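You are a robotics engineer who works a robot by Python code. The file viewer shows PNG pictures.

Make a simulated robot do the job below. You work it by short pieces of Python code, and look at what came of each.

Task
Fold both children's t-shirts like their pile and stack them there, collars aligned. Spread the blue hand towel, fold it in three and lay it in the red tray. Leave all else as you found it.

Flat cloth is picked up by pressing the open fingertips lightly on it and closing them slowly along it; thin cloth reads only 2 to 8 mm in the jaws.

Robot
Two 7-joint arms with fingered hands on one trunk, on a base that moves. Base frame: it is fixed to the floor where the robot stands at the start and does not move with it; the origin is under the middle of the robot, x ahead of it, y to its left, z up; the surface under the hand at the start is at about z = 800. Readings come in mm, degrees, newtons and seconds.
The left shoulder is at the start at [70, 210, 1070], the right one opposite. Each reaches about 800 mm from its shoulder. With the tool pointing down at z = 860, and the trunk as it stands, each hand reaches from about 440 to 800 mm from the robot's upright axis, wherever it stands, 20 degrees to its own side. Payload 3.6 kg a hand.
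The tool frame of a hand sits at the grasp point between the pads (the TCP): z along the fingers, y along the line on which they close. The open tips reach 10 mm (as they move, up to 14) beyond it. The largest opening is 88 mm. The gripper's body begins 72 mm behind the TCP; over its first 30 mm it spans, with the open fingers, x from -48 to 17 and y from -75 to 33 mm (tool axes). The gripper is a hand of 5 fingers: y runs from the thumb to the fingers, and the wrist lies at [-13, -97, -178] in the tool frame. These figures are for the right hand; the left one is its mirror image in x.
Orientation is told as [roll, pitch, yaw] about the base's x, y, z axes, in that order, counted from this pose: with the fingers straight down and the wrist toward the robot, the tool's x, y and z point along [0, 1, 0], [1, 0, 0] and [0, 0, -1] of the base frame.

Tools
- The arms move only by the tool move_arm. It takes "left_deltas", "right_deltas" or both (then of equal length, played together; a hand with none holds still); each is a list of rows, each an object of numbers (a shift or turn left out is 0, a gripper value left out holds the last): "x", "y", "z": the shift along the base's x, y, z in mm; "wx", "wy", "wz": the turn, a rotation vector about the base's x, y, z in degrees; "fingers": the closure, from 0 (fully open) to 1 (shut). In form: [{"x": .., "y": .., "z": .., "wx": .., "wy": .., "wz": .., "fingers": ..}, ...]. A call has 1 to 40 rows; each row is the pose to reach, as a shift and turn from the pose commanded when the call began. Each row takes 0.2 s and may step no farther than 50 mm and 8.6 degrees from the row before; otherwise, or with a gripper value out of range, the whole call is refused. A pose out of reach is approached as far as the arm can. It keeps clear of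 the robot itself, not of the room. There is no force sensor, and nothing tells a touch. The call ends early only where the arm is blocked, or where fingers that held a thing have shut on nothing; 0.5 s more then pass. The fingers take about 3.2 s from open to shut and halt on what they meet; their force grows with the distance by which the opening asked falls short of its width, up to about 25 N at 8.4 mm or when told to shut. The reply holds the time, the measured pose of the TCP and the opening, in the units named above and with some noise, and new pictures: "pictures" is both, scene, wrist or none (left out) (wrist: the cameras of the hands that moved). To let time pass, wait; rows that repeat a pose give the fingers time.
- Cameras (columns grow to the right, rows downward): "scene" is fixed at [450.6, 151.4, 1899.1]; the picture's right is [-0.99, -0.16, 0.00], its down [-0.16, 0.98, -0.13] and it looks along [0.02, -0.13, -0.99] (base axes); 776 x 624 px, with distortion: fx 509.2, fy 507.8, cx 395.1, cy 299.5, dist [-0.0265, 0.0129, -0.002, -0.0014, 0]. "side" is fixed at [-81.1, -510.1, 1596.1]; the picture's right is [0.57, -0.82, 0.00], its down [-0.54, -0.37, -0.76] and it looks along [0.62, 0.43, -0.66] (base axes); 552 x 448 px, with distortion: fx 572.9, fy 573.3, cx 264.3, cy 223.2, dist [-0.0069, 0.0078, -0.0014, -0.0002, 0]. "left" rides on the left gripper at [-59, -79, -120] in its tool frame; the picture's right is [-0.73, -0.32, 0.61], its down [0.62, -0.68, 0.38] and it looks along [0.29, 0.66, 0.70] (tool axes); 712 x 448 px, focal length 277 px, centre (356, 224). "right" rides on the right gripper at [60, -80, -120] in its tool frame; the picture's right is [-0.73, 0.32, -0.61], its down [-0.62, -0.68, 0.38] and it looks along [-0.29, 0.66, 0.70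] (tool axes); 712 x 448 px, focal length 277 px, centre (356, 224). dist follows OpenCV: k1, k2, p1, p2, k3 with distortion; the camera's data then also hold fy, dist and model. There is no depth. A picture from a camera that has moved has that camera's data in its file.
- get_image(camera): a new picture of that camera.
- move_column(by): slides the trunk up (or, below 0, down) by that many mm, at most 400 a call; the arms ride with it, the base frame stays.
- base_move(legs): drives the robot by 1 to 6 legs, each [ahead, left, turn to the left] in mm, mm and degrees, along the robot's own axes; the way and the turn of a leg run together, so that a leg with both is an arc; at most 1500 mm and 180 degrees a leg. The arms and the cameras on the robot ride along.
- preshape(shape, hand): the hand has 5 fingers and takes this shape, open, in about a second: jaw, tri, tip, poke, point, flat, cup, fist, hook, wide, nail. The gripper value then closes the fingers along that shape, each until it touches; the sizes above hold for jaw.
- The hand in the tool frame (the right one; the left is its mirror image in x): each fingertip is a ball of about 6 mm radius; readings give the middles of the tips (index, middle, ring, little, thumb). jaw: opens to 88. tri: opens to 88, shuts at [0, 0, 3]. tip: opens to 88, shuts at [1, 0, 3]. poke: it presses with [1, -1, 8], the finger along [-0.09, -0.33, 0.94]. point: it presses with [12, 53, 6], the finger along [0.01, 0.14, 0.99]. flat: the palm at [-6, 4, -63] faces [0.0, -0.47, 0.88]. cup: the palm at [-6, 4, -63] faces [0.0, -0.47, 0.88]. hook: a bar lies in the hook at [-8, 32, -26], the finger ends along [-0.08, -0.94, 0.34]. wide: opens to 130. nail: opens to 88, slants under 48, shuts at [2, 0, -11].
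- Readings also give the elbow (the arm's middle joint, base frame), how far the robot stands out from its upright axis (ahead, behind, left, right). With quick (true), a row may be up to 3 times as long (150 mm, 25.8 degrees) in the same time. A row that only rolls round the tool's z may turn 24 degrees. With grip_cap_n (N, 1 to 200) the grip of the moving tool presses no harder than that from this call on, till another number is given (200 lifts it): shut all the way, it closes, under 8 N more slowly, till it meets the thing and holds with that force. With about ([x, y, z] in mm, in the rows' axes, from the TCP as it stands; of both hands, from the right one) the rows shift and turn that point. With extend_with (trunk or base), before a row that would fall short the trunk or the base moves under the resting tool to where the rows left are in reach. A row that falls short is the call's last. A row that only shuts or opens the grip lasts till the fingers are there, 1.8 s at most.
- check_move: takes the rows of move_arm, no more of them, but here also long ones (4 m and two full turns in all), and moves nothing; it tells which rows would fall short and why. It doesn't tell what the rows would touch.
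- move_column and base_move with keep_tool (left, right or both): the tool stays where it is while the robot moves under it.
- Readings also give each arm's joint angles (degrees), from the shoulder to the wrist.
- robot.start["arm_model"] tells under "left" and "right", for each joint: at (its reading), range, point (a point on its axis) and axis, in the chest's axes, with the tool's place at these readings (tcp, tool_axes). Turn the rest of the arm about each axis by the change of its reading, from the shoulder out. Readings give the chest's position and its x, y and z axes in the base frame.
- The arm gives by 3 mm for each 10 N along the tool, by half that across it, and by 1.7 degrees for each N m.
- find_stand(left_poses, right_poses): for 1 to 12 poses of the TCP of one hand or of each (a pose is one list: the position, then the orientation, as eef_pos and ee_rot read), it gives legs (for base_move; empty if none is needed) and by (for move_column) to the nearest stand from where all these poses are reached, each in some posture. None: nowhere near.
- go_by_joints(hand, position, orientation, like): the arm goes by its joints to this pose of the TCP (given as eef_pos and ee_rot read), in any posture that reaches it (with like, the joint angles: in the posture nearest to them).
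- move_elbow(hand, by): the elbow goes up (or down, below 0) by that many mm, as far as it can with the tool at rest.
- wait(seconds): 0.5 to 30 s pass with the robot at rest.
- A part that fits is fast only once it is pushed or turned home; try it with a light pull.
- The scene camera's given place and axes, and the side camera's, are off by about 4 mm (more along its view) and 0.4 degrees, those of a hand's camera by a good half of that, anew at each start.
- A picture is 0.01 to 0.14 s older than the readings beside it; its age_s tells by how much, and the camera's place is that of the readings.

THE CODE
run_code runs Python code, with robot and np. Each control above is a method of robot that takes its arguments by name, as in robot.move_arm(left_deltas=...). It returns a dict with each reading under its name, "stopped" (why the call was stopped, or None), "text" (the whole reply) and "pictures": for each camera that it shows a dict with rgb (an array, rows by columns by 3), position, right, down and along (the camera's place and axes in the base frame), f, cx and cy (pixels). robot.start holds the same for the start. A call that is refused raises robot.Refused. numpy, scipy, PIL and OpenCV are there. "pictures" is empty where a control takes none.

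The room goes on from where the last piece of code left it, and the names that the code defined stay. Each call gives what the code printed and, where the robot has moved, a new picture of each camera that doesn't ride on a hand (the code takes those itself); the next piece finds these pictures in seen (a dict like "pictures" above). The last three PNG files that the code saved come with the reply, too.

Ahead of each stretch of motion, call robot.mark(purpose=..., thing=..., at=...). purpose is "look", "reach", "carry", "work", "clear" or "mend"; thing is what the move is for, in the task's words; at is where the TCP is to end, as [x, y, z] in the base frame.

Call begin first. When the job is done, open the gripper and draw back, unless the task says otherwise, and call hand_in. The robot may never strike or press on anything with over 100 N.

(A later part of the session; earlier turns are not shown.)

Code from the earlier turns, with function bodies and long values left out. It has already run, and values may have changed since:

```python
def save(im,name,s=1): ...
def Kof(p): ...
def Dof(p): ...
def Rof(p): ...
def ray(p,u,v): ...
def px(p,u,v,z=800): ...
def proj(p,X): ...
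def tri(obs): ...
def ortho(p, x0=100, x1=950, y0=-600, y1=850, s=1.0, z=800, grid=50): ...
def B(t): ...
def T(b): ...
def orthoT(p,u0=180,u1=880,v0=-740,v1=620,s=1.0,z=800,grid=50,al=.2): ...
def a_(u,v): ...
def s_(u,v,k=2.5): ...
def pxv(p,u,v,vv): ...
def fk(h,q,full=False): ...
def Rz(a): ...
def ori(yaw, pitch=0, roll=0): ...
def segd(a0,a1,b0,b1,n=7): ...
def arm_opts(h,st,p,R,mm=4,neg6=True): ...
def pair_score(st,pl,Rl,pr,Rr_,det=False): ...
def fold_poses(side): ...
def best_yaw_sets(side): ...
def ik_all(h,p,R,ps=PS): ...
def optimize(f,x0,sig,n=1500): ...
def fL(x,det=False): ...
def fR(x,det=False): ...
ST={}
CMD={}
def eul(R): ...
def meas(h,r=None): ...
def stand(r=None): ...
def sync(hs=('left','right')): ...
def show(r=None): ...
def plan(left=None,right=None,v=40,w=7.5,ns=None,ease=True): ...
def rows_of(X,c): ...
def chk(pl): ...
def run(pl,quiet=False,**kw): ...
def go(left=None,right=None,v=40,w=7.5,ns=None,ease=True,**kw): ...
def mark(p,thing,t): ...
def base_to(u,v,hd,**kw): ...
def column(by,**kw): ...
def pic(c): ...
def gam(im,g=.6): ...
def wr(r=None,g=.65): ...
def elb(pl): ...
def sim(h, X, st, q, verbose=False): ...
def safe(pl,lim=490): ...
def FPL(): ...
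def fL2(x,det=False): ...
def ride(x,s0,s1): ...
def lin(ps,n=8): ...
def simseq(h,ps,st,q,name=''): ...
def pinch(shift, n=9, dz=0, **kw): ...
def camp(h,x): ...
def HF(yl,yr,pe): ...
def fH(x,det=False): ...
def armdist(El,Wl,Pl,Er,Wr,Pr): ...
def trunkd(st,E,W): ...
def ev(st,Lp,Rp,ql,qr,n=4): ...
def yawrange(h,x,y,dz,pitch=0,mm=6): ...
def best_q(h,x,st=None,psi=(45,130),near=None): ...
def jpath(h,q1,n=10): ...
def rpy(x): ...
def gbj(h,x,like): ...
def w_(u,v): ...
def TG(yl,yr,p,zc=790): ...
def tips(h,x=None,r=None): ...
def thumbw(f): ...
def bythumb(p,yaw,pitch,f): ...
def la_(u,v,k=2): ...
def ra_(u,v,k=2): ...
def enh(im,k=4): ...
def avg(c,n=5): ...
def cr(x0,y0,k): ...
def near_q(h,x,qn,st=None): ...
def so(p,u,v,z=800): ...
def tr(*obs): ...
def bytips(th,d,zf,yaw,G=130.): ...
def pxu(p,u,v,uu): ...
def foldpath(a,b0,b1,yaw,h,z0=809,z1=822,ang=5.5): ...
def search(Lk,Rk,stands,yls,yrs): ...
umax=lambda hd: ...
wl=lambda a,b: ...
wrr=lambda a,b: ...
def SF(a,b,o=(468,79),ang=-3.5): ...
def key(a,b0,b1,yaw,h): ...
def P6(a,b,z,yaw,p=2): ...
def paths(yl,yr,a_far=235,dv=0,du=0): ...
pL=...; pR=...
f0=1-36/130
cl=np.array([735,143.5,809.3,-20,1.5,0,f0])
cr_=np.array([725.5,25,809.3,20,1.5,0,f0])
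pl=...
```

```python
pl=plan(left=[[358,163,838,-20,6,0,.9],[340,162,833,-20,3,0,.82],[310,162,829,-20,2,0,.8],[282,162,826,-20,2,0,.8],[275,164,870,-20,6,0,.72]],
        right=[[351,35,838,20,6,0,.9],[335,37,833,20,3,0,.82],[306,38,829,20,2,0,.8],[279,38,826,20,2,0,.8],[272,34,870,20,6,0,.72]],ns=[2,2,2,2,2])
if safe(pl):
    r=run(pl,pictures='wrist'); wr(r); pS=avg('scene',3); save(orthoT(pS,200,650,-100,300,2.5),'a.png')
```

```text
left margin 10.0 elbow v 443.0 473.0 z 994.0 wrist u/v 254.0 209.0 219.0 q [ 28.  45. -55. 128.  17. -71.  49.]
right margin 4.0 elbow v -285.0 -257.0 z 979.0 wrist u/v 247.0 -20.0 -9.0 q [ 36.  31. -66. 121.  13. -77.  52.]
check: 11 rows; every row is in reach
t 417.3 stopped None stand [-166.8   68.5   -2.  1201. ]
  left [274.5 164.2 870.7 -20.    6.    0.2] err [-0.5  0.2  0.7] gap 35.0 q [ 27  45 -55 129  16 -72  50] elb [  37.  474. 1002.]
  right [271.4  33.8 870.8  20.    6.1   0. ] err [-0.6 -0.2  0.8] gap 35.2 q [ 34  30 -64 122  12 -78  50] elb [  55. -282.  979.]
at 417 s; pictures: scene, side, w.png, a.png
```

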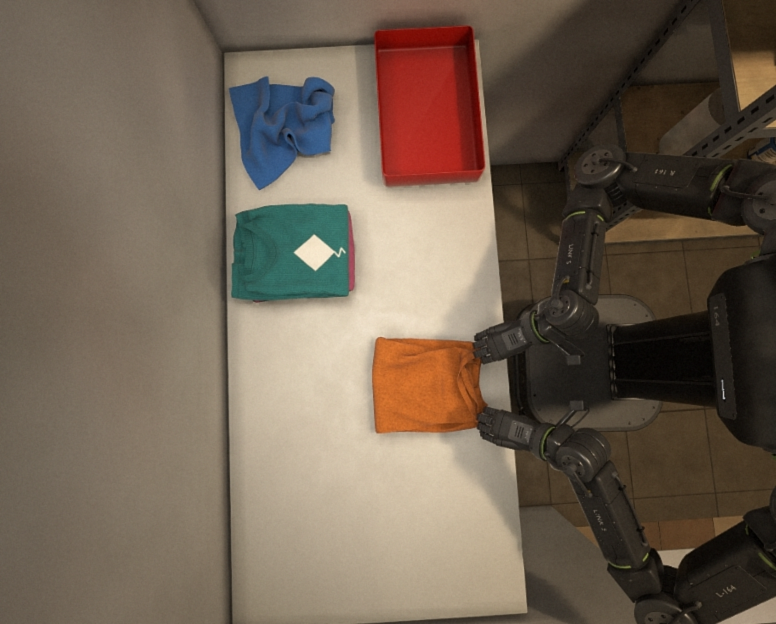

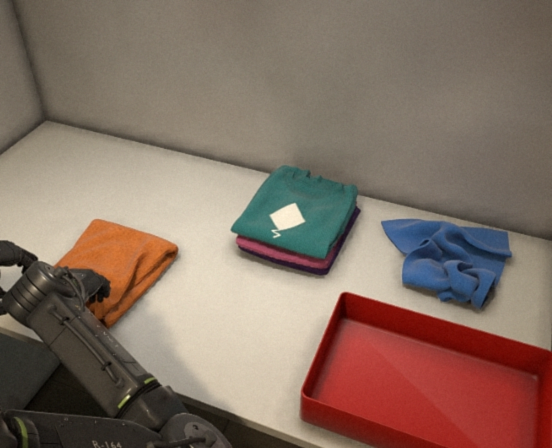

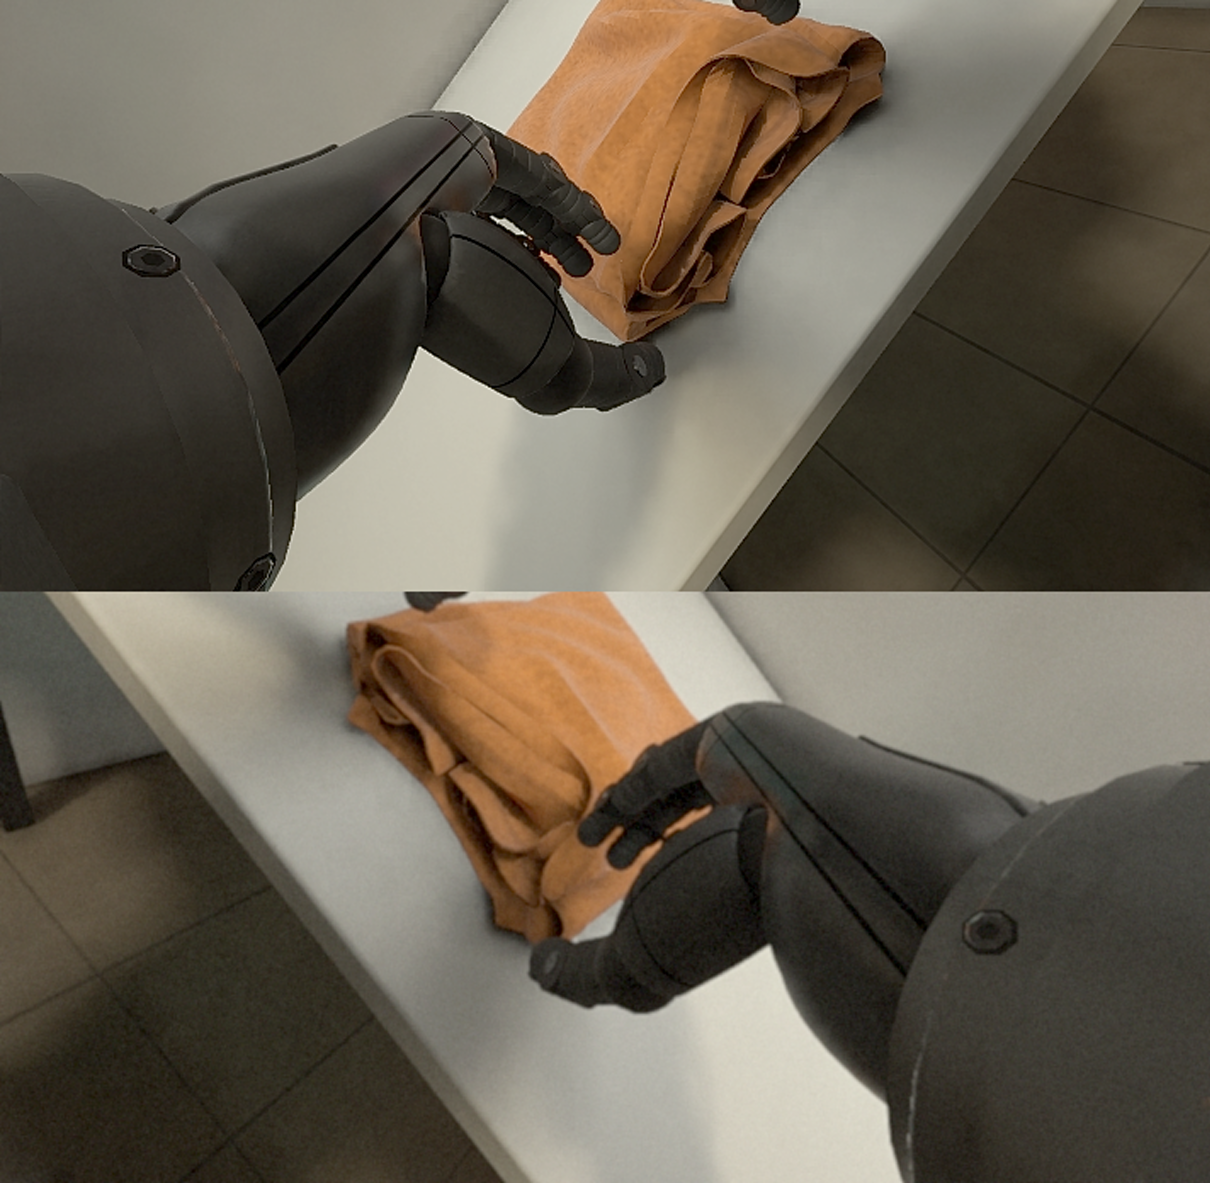

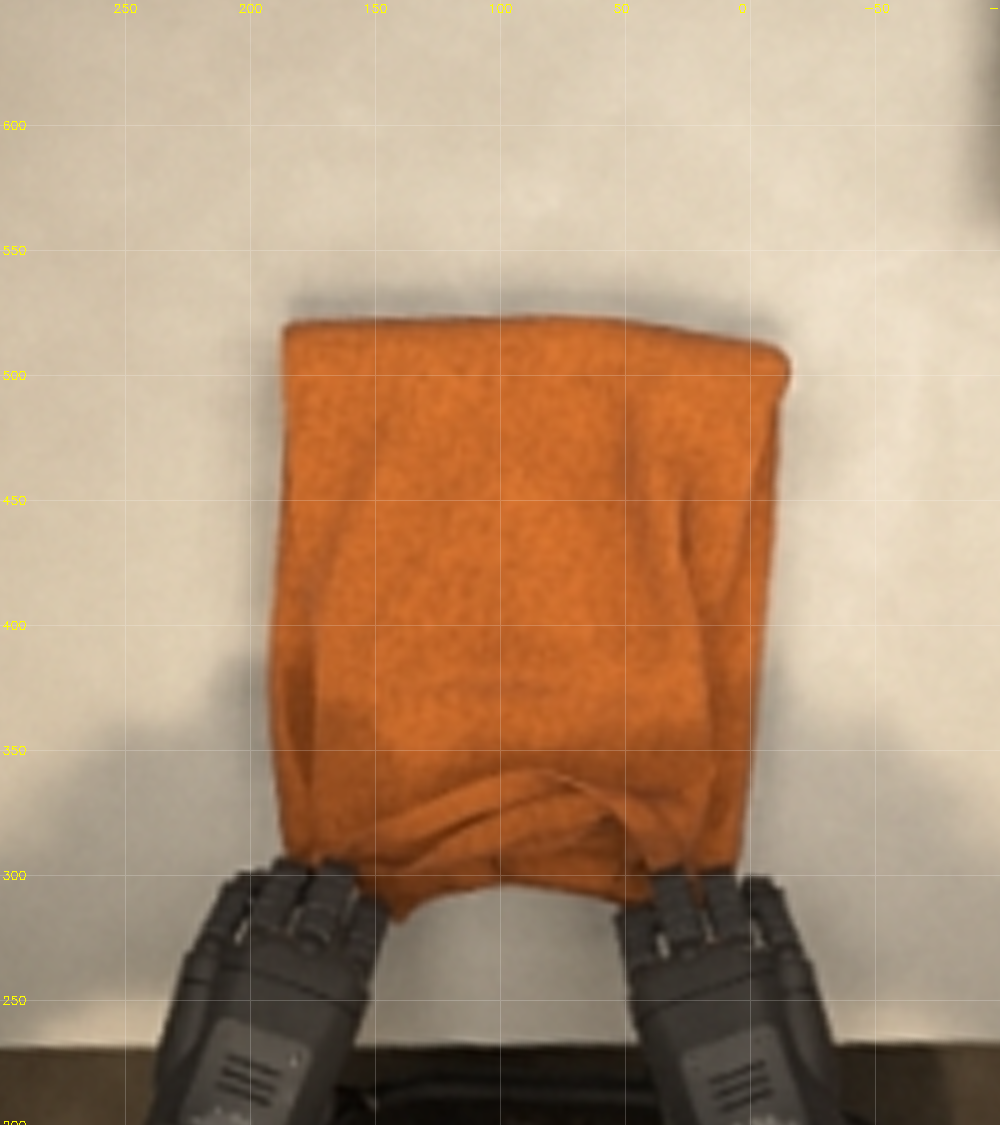

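```python
pL=avg('left',3); pR=avg('right',3); pD=avg('side',4)
print(tr((pL,*wl(722,58)),so(pS,341,80)), tr((pL,*wl(722,58)),(pR,*wrr(590,800))))
print('strip ends',tr((pL,*wl(722,198)),(pR,*wrr(447,772))))
print('neck L',tr((pL,*wl(727,300)),(pR,*wrr(347,716))), 'shoulder L',tr((pL,*wl(626,340)),(pR,*wrr(350,624))),'hem L',tr((pL,*wl(645,290)),(pR,*wrr(380,648))))
save(enh(pD['rgb'][205:335,45:195],7),'a.png')
```

```text
(array([341.1,  67.8, 844.3]), [12.3, 12.3]) (array([330.8,  58.3, 845.7]), [2.4, 2.4])
strip ends (array([305.7, 107.6, 813.4]), [6.0, 6.0])
neck L (array([276.6, 143.6, 814. ]), [1.8, 1.8]) shoulder L (array([305.9, 185.9, 814.4]), [1.9, 1.9]) hem L (array([297.6, 160.4, 831.9]), [2.8, 2.8])
at 417 s; pictures: a.png
```

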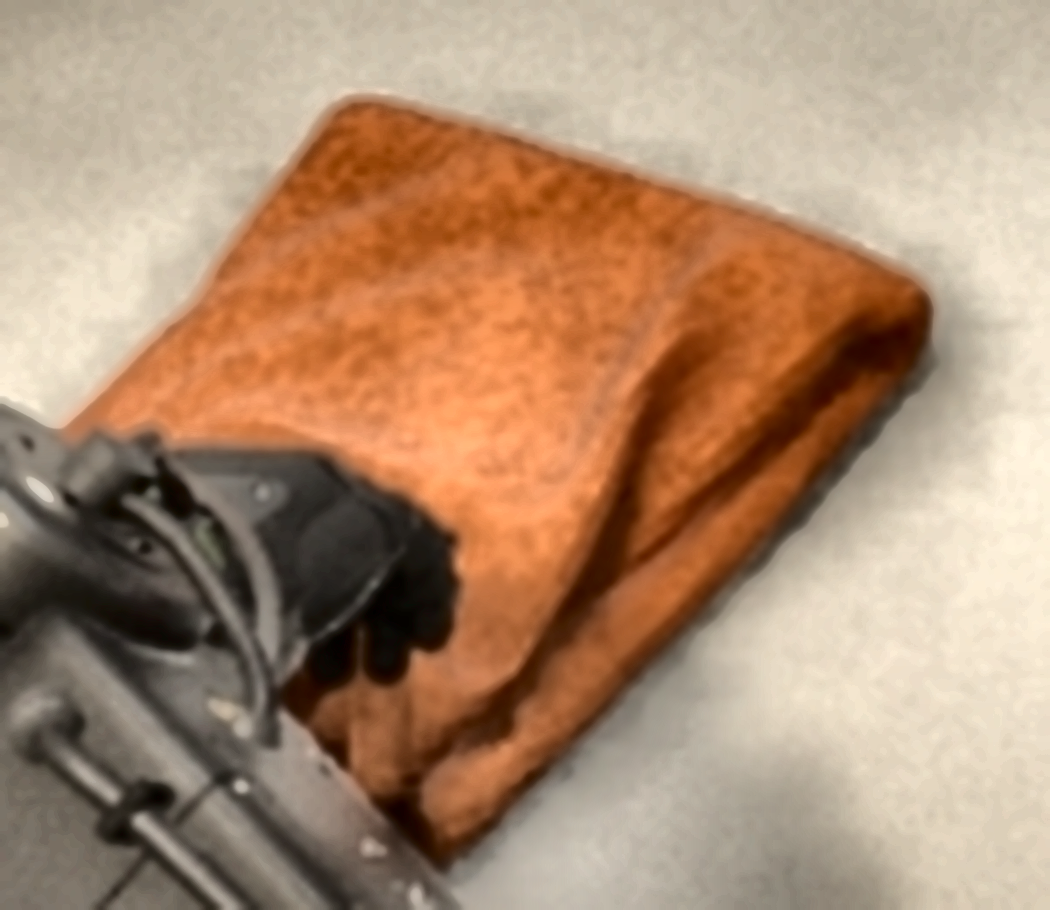

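```python
pl=plan(left=[[335,110,875,-22,8,0,.85],[368,76,858,-24,8,0,.95],[366,72,840,-24,8,0,.95],[328,72,833,-24,9,0,.95],[290,72,824,-24,10,0,.95],[292,90,868,-22,10,0,.88]],
        right=[[310,-25,880,20,8,0,.72],[330,-62,880,20,8,0,.72],[332,-64,880,20,8,0,.72],[332,-64,880,20,8,0,.72],[332,-64,880,20,8,0,.72],[335,-45,880,20,8,0,.72]],ns=[2.2,1.8,1.5,2,2,2])
if safe(pl):
    mark('work','orange t-shirt',[290,72,824]); r=run(pl,pictures='wrist'); wr(r); pS=avg('scene',3); save(orthoT(pS,200,650,-100,300,2.5),'a.png')
```

```text
left margin 10.0 elbow v 388.0 463.0 z 990.0 wrist u/v 263.0 133.0 204.0 q [ 39.  35. -69. 120.  11. -71.  58.]
right margin 6.0 elbow v -349.0 -293.0 z 986.0 wrist u/v 226.0 -117.0 -32.0 q [ 42.  43. -63. 115.  25. -62.  46.]
check: 13 rows; every row is in reach
t 420.4 stopped None stand [-166.8   68.5   -2.  1201.7]
  left [291.1  89.6 868.3 -22.3  10.    0.1] err [-0.9 -0.4  0.3] gap 15.2 q [ 30  32 -59 121   8 -73  49] elb [ 62. 413. 972.]
  right [334.5 -46.  880.6  20.1   7.8  -0. ] err [-0.5 -1.   0.6] gap 35.2 q [ 38  41 -58 116  25 -64  42] elb [  50. -333. 1016.]
at 420 s; pictures: scene, side, w.png, a.png
```

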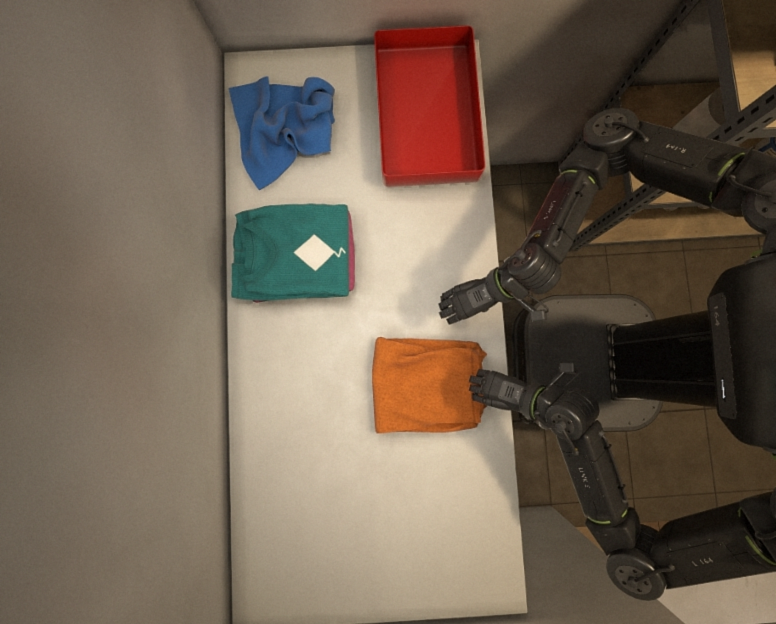

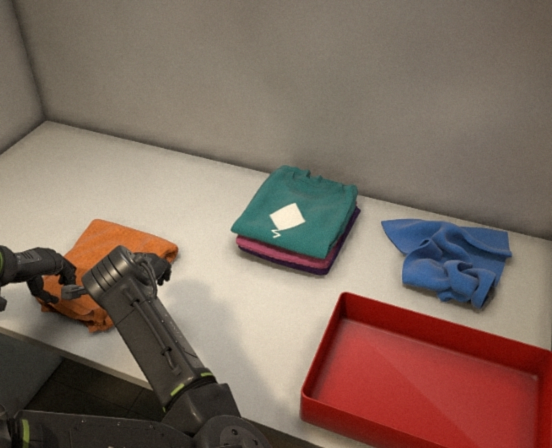

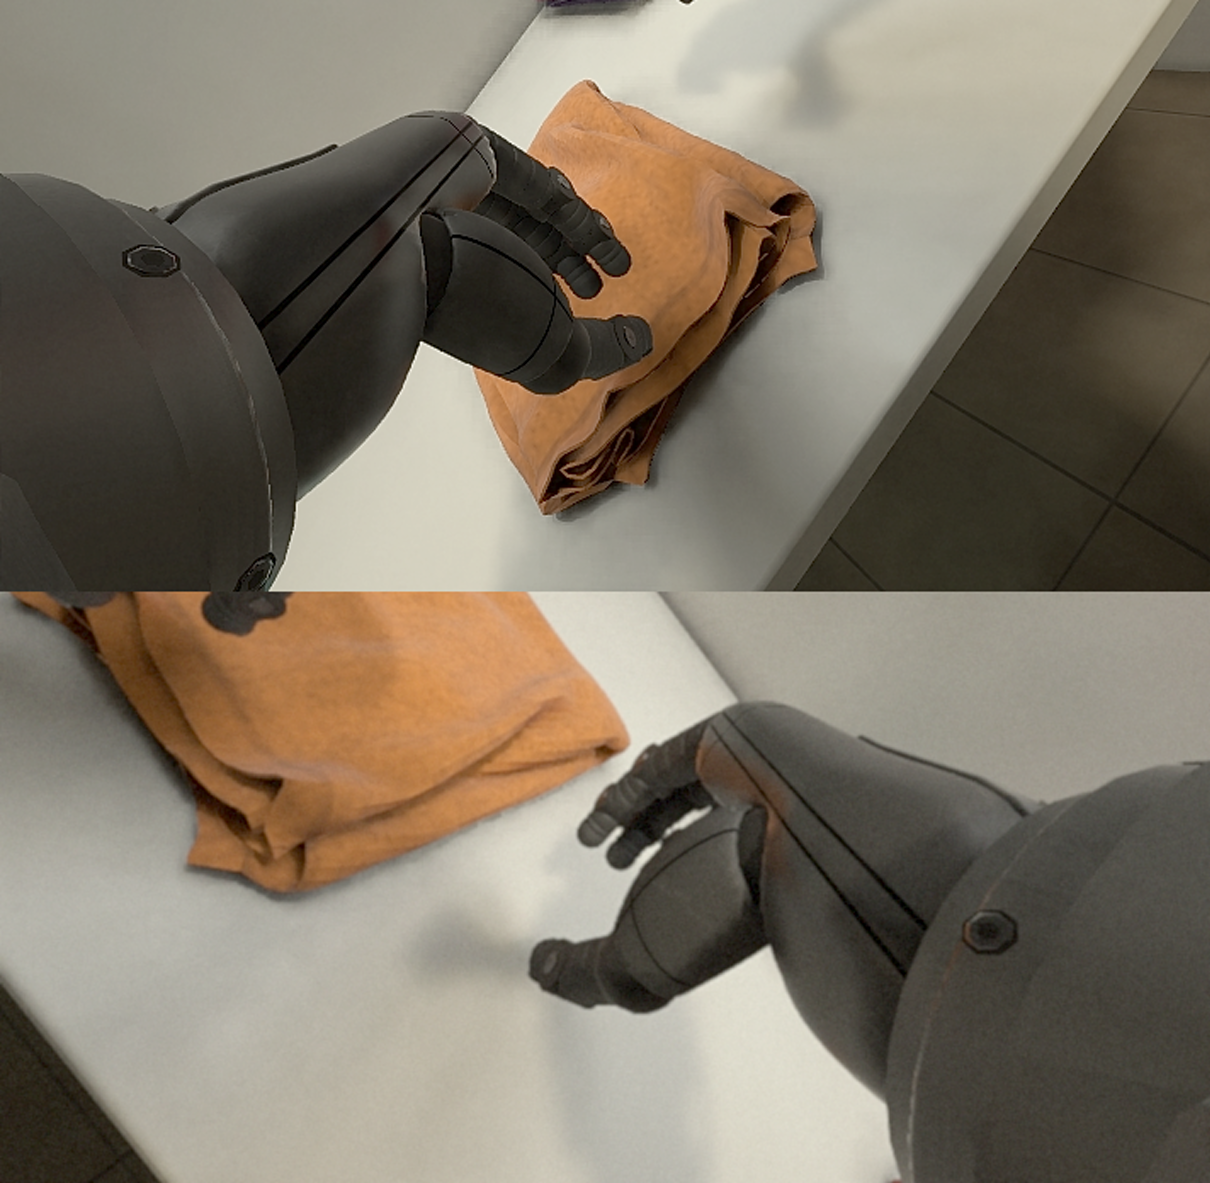

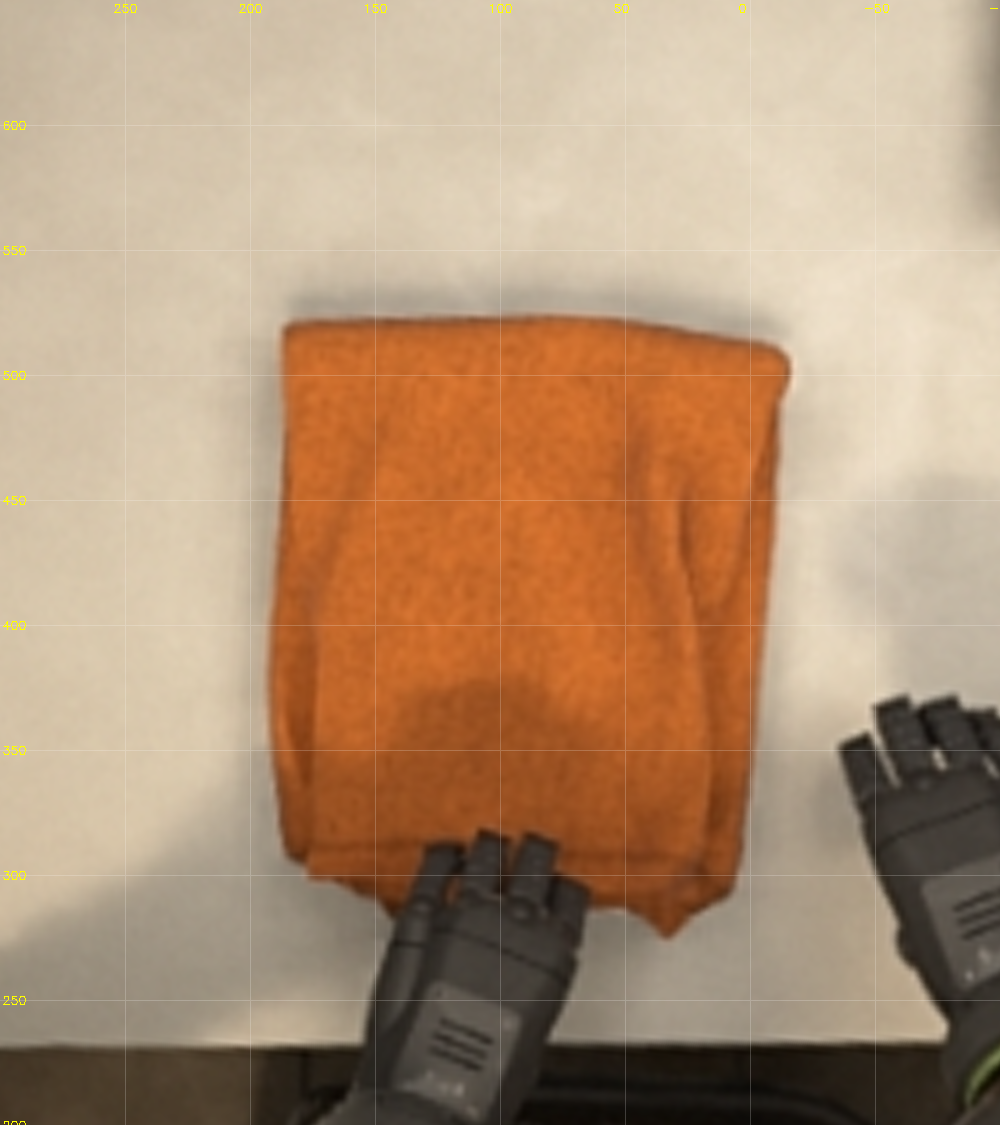

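```python
pl=plan(left=[[380,140,875,-19,5,0,.72],[420,155,845,-17,2,0,.68],[420,155,816,-17,1.5,0,.68]],right=[[385,0,875,19,5,0,.7],[418,26,845,17,2,0,.68],[418,26,816,17,1.5,0,.68]],v=[40,30,12])
if safe(pl):
    mark('carry','orange t-shirt',[297,90,816]); r=run(pl,pictures='wrist'); wr(r)
```

```text
left margin 10.0 elbow v 399.0 429.0 z 986.0 wrist u/v 327.0 159.0 197.0 q [ 44.  30. -60.  86.  29. -58.  38.]
right margin 16.0 elbow v -320.0 -227.0 z 1012.0 wrist u/v 325.0 -89.0 -16.0 q [ 49.  19. -68.  80.  28. -58.  41.]
check: 8 rows; every row is in reach
t 422.4 stopped None stand [-166.8   68.5   -2.  1202. ]
  left [419.4 154.9 819.6 -16.9   1.8  -0.2] err [-0.6 -0.1  3.6] gap 41.1 q [ 40  29 -55  88  27 -60  35] elb [108. 396. 999.]
  right [416.7  25.6 817.6  17.1   1.7  -0.1] err [-1.3 -0.4  1.6] gap 40.7 q [ 46  18 -62  81  25 -60  38] elb [ 115. -224. 1004.]
at 422 s; pictures: scene, side, w.png
```

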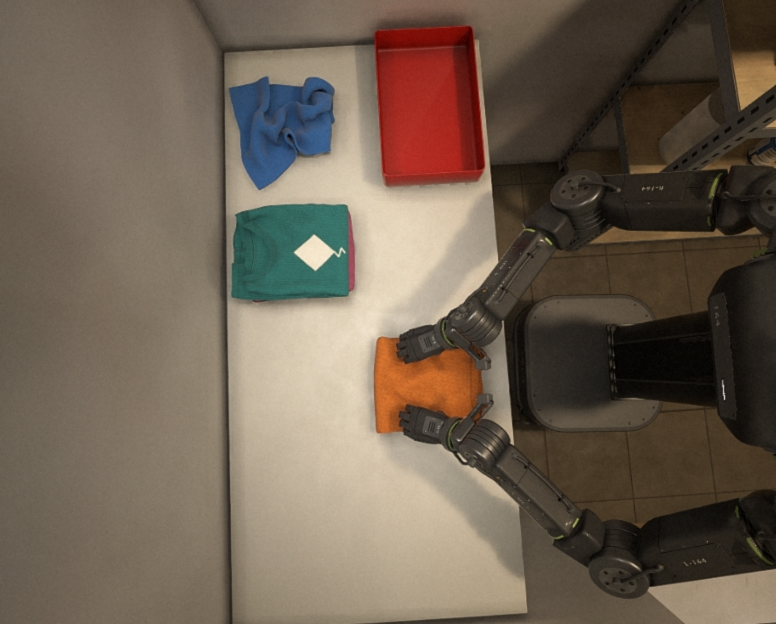

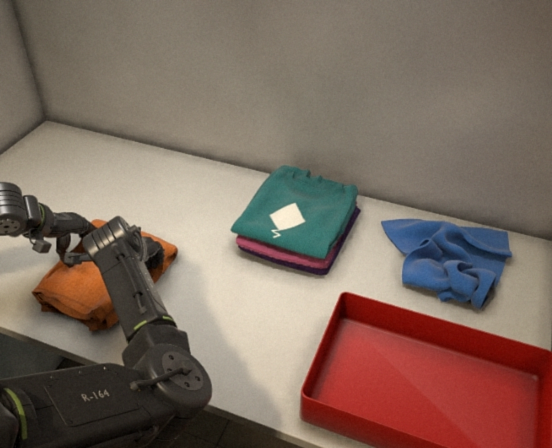

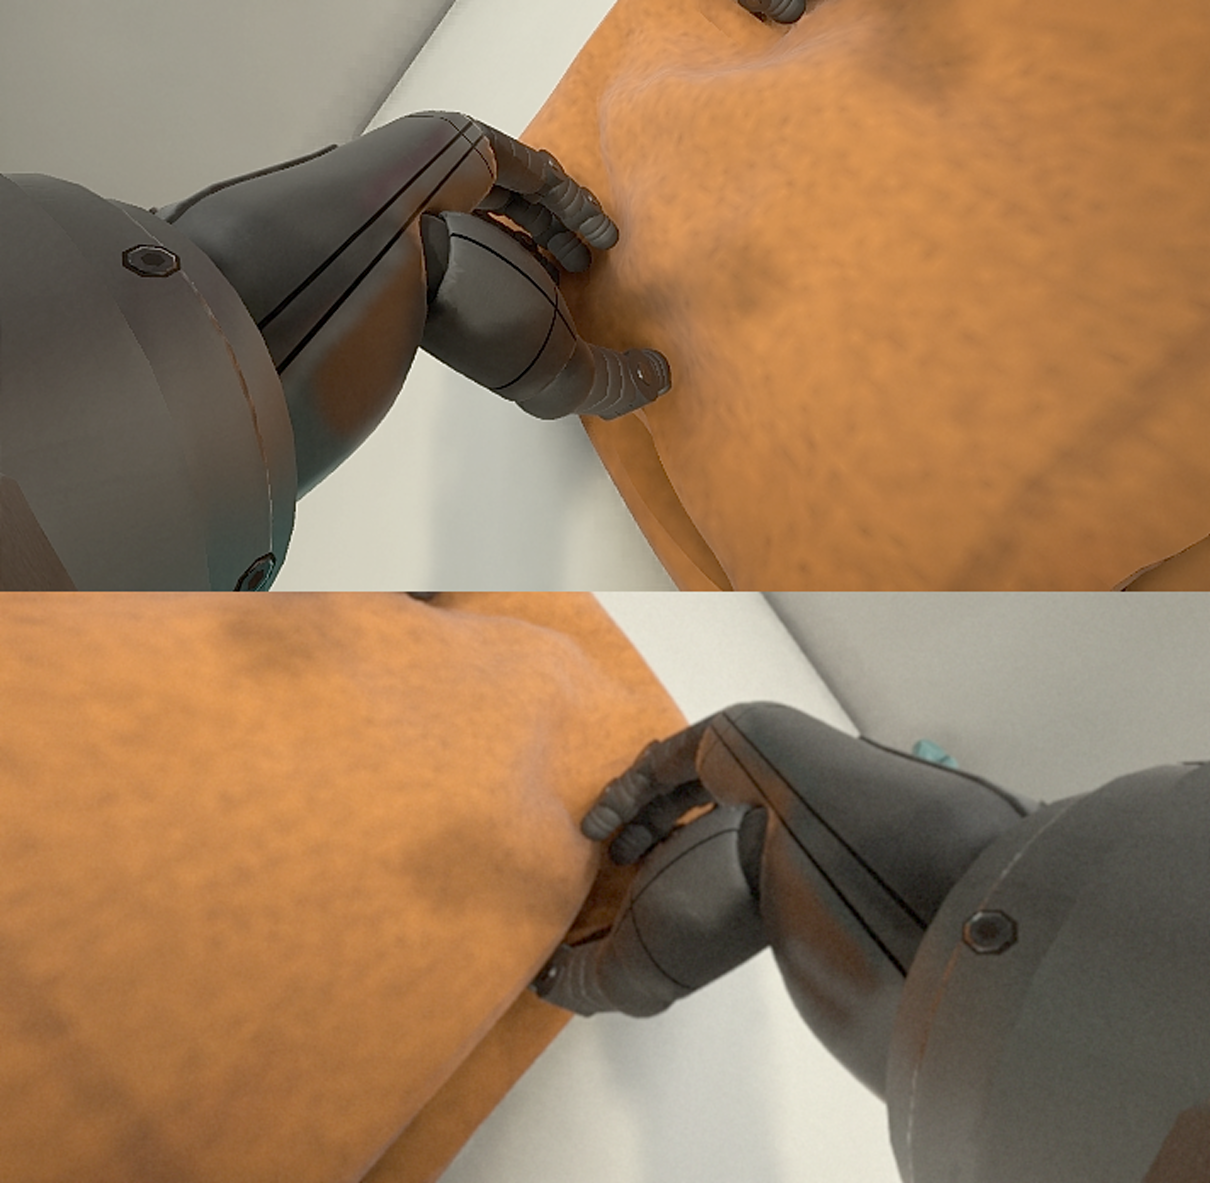

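```python
zl,zr=CMD['left'][2],CMD['right'][2]
base_to(-288,68,-2); CMD['left'][2]=zl; CMD['right'][2]=zr
wr(); pS=avg('scene',3); save(orthoT(pS,100,550,-100,300,2.5),'a.png')
```

```text
t 426.7 stopped None stand [-291.3   67.8   -2.2 1201.8]
  left [299.3 155.7 819.2 -16.8   1.9  -0.2] err [0. 0. 0.] gap 40.9 q [ 40  29 -55  88  27 -60  35] elb [-12. 396. 999.]
  right [296.8  27.  817.6  17.2   1.7  -0.1] err [0. 0. 0.] gap 41.8 q [ 46  18 -62  81  25 -60  38] elb [  -5. -223. 1003.]
at 428 s; pictures: scene, side, w.png, a.png
```

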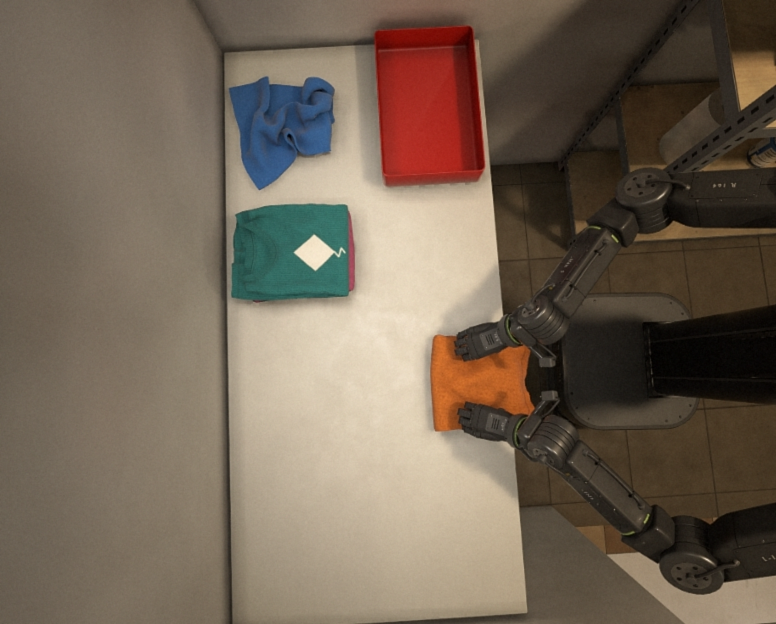

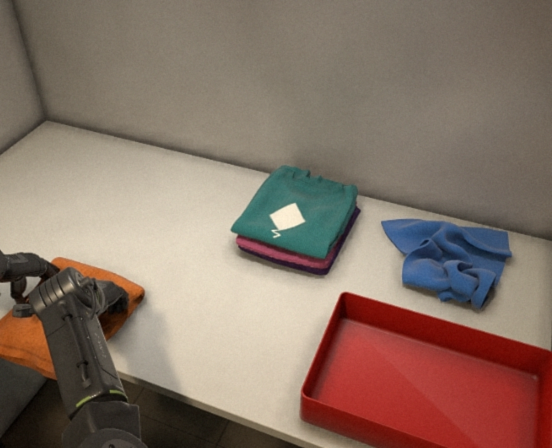

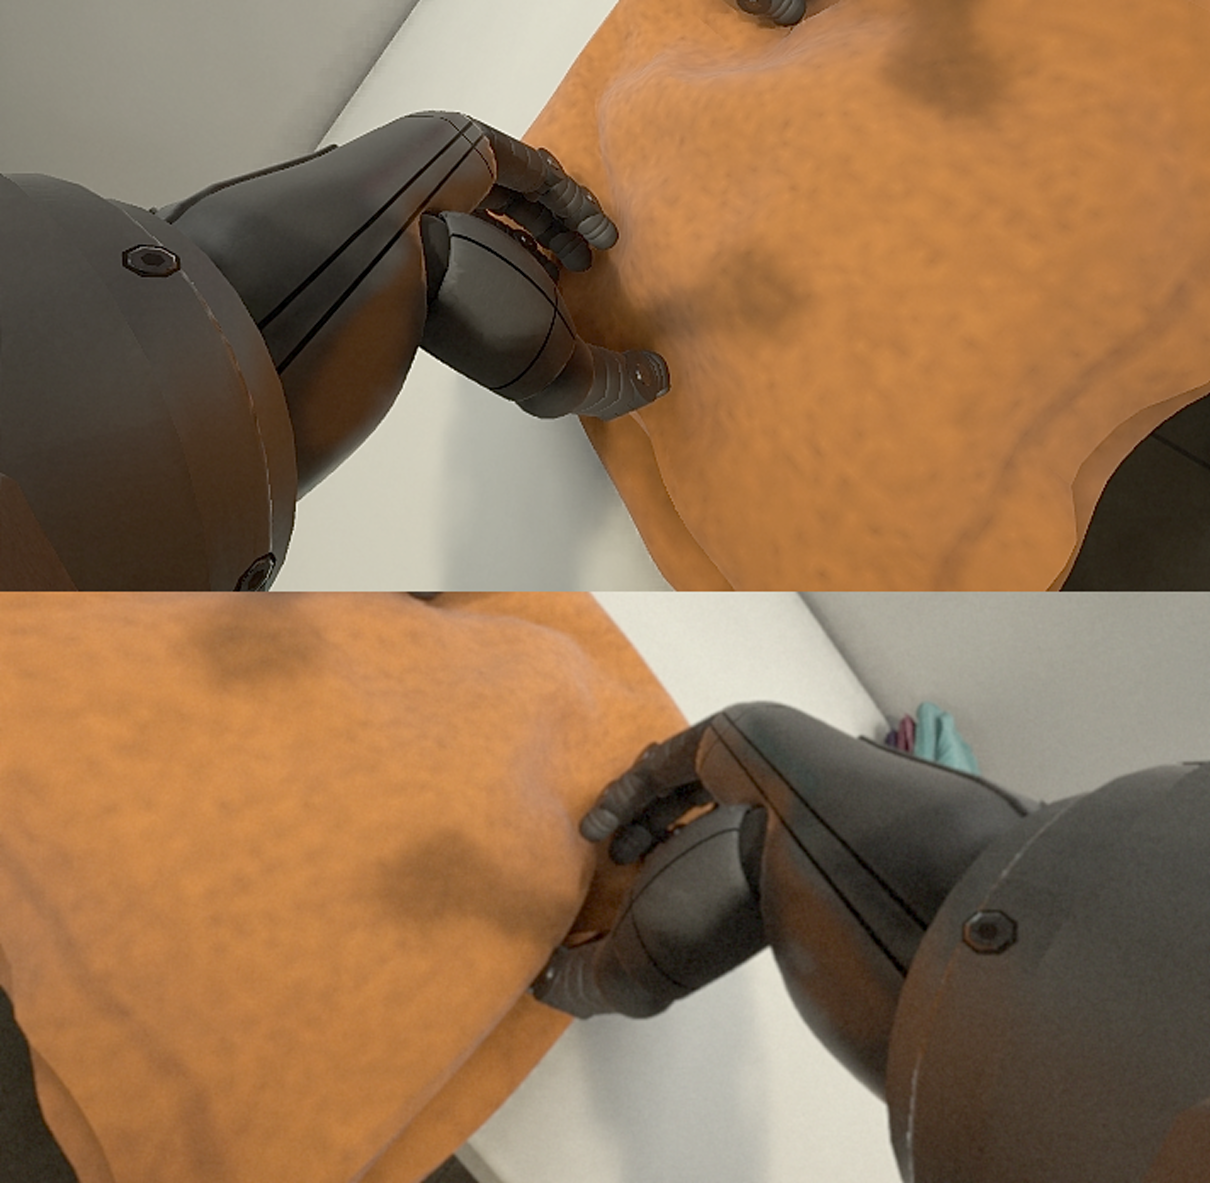

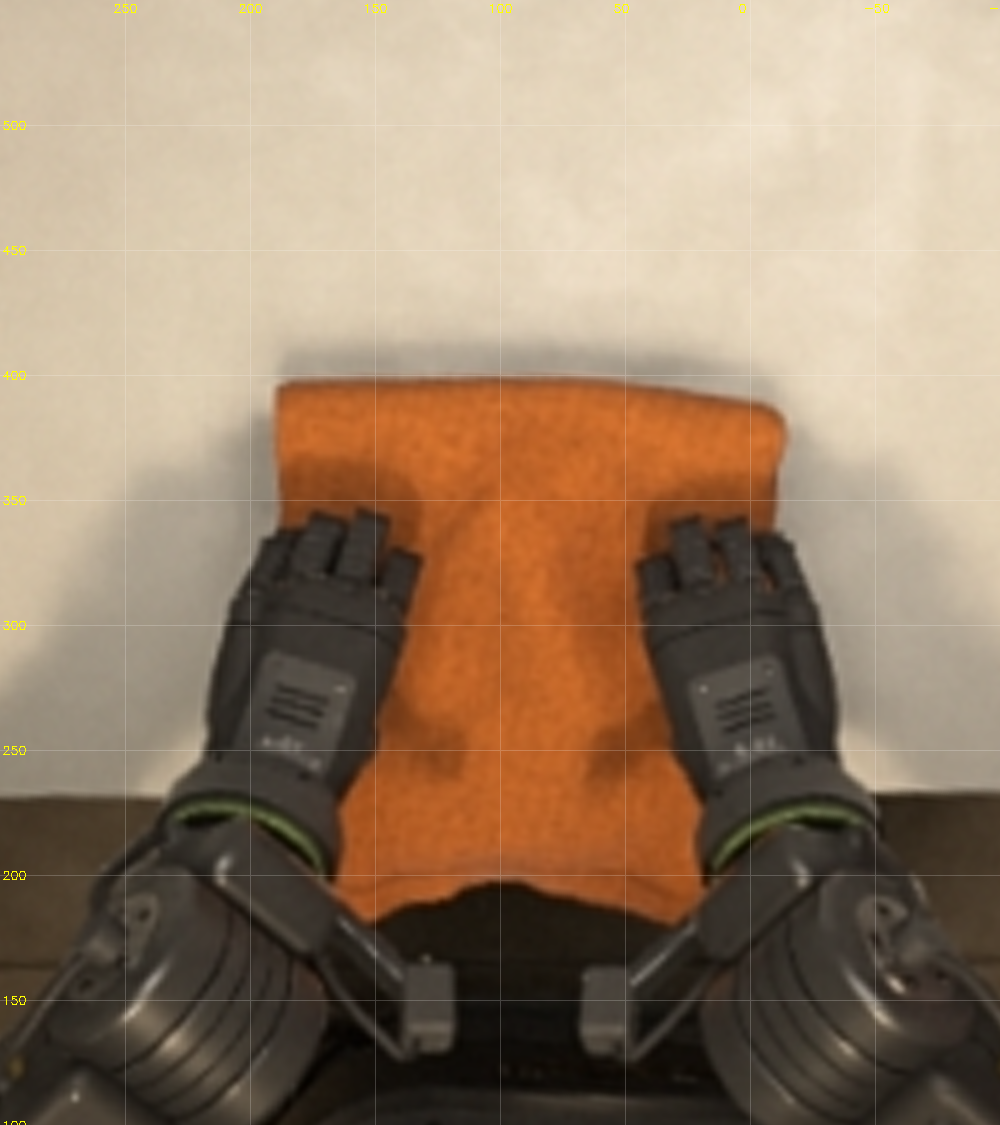

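```python
vl,vr=160,32
def both(f): return f(vl,-14),f(vr,14)
La,Ra=both(lambda v,y:[[296,v,845,y,4,0,.66],[230,v,880,y,28,0,.5],[165,v,850,y,55,0,.32],bythumb([168,v,735],y,75,.2)])
pl=plan(left=La,right=Ra,v=36,w=8); safe(pl)
for h in pl:
    s=sim(h,pl[h],stand(),ST['r'][h+'_joint angles']); print(h,s[0].round(),s[1][-1].round(),s[3][-1].round())
print(np.array(La).round(1))
```

```text
left margin 18.0 elbow v 384.0 459.0 z 918.0 wrist u/v 199.0 198.0 221.0 q [   6.   25.  -57.   75. -121.  -63.  147.]
right margin 10.0 elbow v -296.0 -218.0 z 923.0 wrist u/v 198.0 -29.0 -8.0 q [  21.   19.  -80.   68. -106.  -71.  140.]
check: 12 rows; every row is in reach
left [19. 18. 20. 24. 26. 24. 24. 28. 35. 31. 23. 18.] [-164.  384.  918.] [ -1. 215. 742.]
right [19. 18. 18. 20. 22. 24. 24. 23. 22. 19. 13. 10.] [-124. -218.  923.] [ -1. -23. 742.]
[[296.  160.  845.  -14.    4.    0.    0.7]
 [230.  160.  880.  -14.   28.    0.    0.5]
 [165.  160.  850.  -14.   55.    0.    0.3]
 [186.6 155.4 789.9 -14.   75.    0.    0.2]]
at 428 s; pictures: scene, side
```

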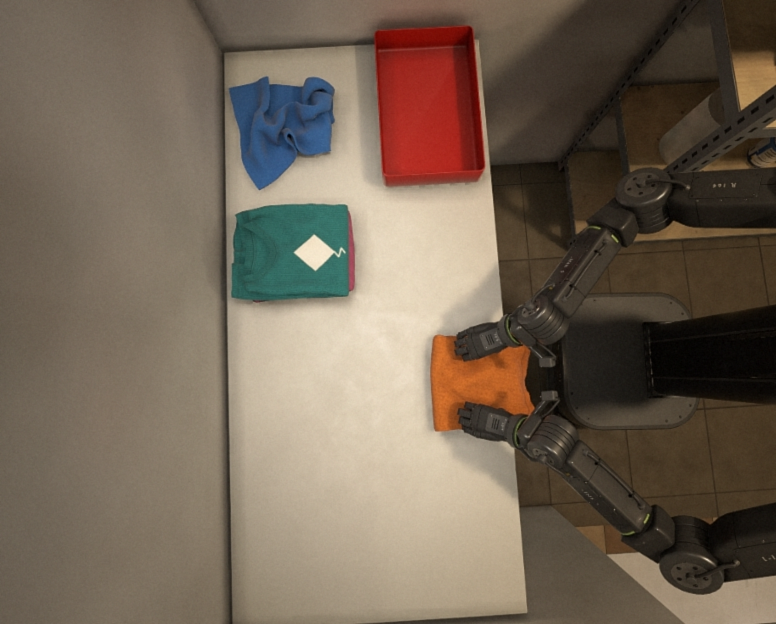

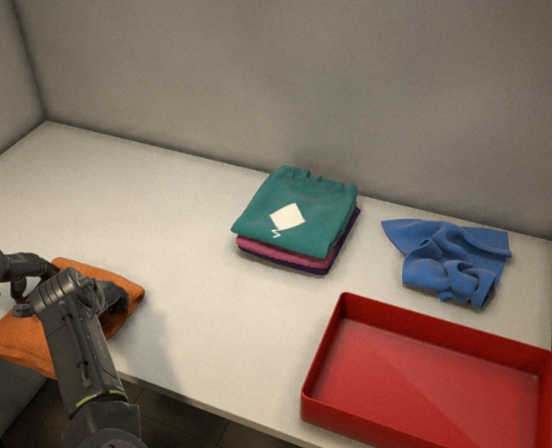

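```python
La,Ra=both(lambda v,y:[[296,v,845,y,4,0,.66],[228,v,882,y,28,0,.5],[160,v,850,y,55,0,.32],bythumb([158,v,738],y,73,.2)])
pl=plan(left=La,right=Ra,v=34,w=7.5)
if safe(pl):
    mark('reach','orange t-shirt',[205,96,800]); r=run(pl); pL=avg('left',3); pR=avg('right',3); wr({'pictures':{'left':pL,'right':pR}}); pS=avg('scene',3); save(orthoT(pS,100,550,-100,300,2),'a.png')
```

```text
left margin 18.0 elbow v 393.0 460.0 z 920.0 wrist u/v 200.0 198.0 221.0 q [   5.   27.  -57.   79. -119.  -61.  144.]
right margin 11.0 elbow v -298.0 -219.0 z 925.0 wrist u/v 198.0 -29.0 -8.0 q [  20.   21.  -81.   73. -103.  -70.  136.]
check: 12 rows; every row is in reach
t 431.4 stopped None stand [-291.3   67.8   -2.2 1202.1]
  left [178.8 155.1 795.  -14.   73.    0.1] err [0.3 0.2 2.8] gap 103.6 q [   2   26  -54   81 -122  -59  144] elb [-179.  392.  918.]
  right [179.   37.5 793.   13.7  73.    0.3] err [0.6 0.4 0.8] gap 99.4 q [  13   20  -71   74 -112  -64  137] elb [-150. -223.  914.]
at 431 s; pictures: scene, side, w.png, a.png
```

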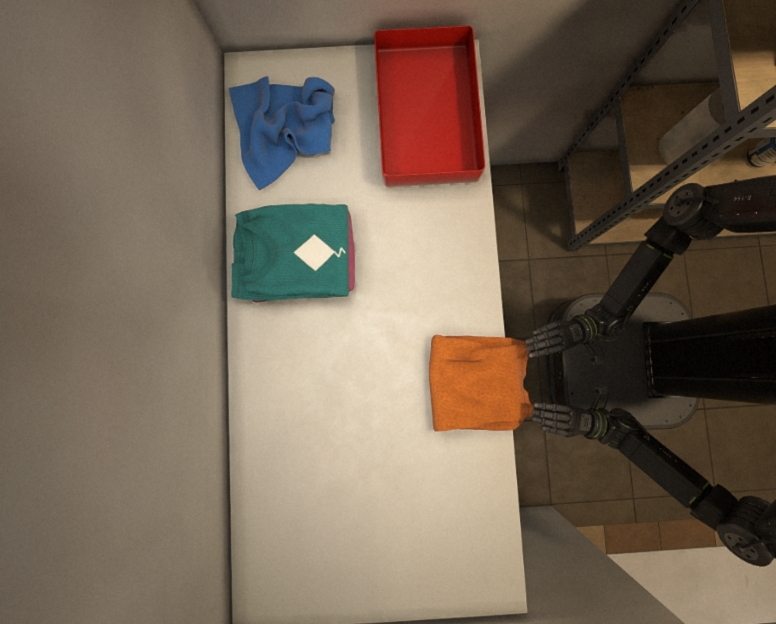

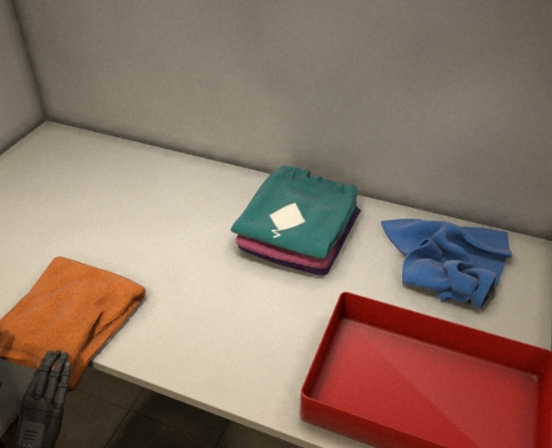

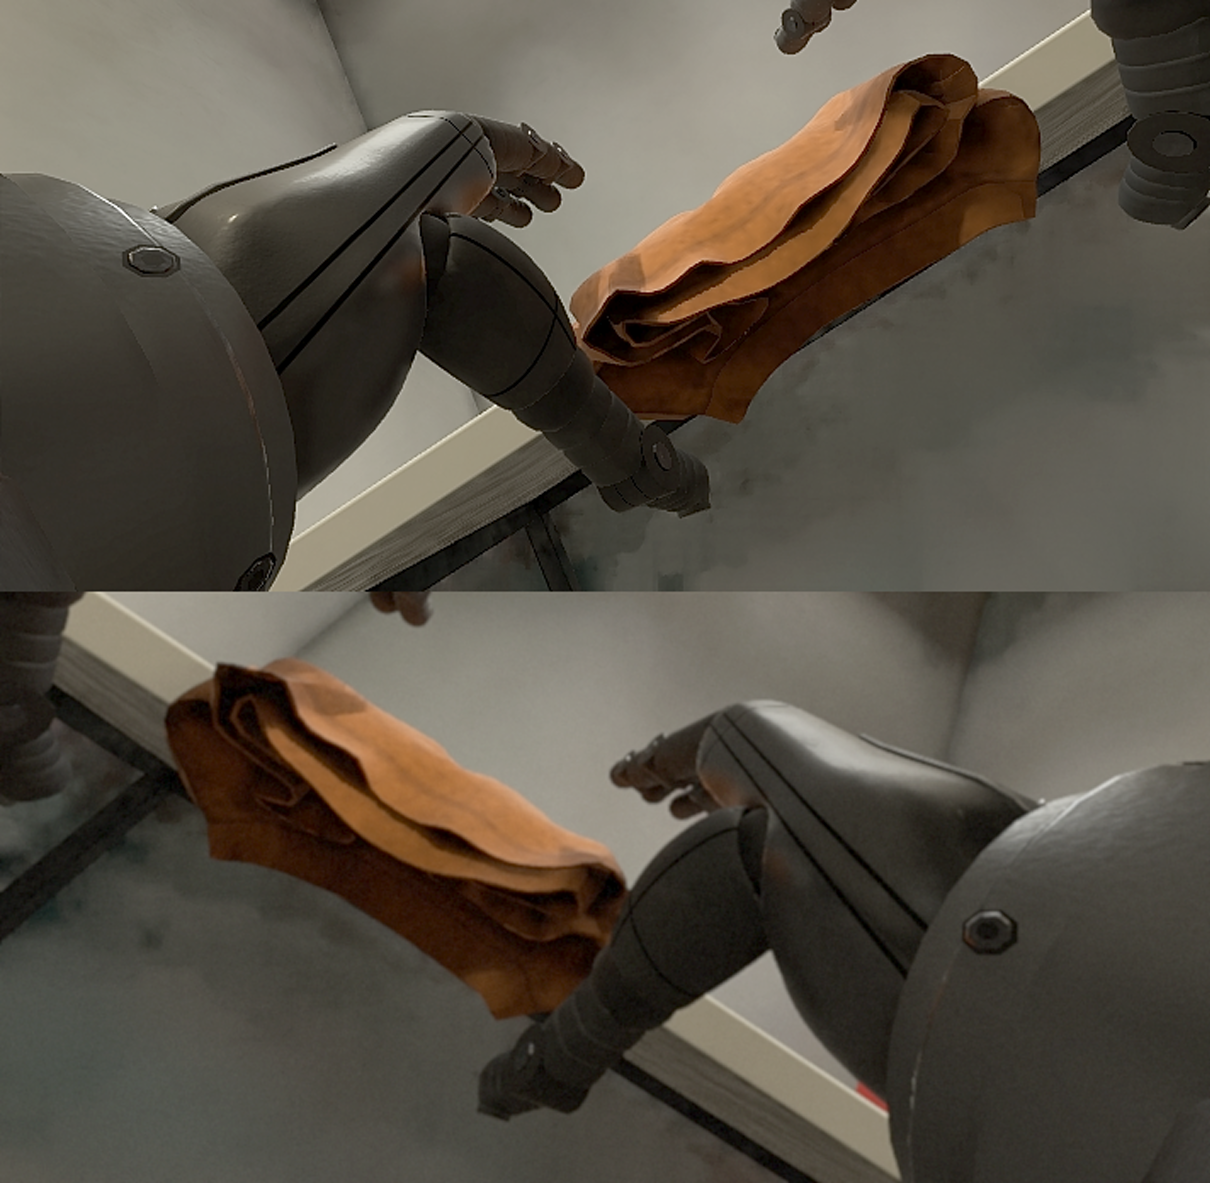

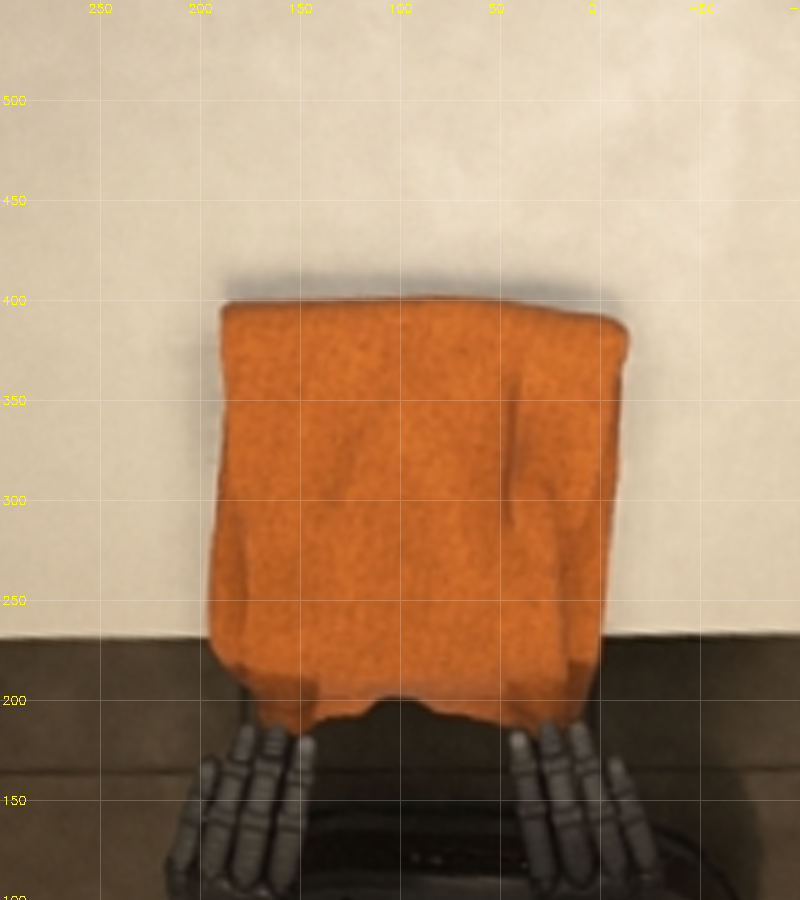

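```python
print('neck L',tr((pL,*wl(742,423)),(pR,*wrr(212,858))))
print('neck R',tr((pL,*wl(1035,216)),(pR,*wrr(497,1019))))
print('hem L top',tr((pL,*wl(615,292)),(pR,*wrr(285,682))))
print('hem L corner',tr((pL,*wl(582,340)),(pR,*wrr(218,664))))
print('hem R top',tr((pL,*wl(905,62)),(pR,*wrr(585,868))))
print('shoulder R',tr((pL,*wl(1020,97)),(pR,*wrr(600,975))))
print(tips('left'),tips('right'))
```

```text
neck L (array([210.5, 144.8, 742.7]), [1.2, 1.2])
neck R (array([185. ,  41.7, 748.4]), [1.5, 1.5])
hem L top (array([180.5, 154.6, 796.5]), [1.5, 1.5])
hem L corner (array([181.6, 172.5, 789.7]), [1.3, 1.3])
hem R top (array([163.9,  45.6, 797.8]), [3.8, 3.8])
shoulder R (array([179.2,  22.1, 775.5]), [2.9, 2.9])
[[192.3 146.4 849.9]
 [197.1 161.3 849.9]
 [195.7 174.4 851.7]
 [183.6 191.7 854.8]
 [160.  160.1 740.1]] [[193.4  45.7 844.6]
 [196.8  31.7 849.2]
 [196.1  18.2 850.5]
 [183.2   0.7 852.8]
 [160.   32.2 738.2]]
at 431 s; pictures: none, as the robot has not moved
```

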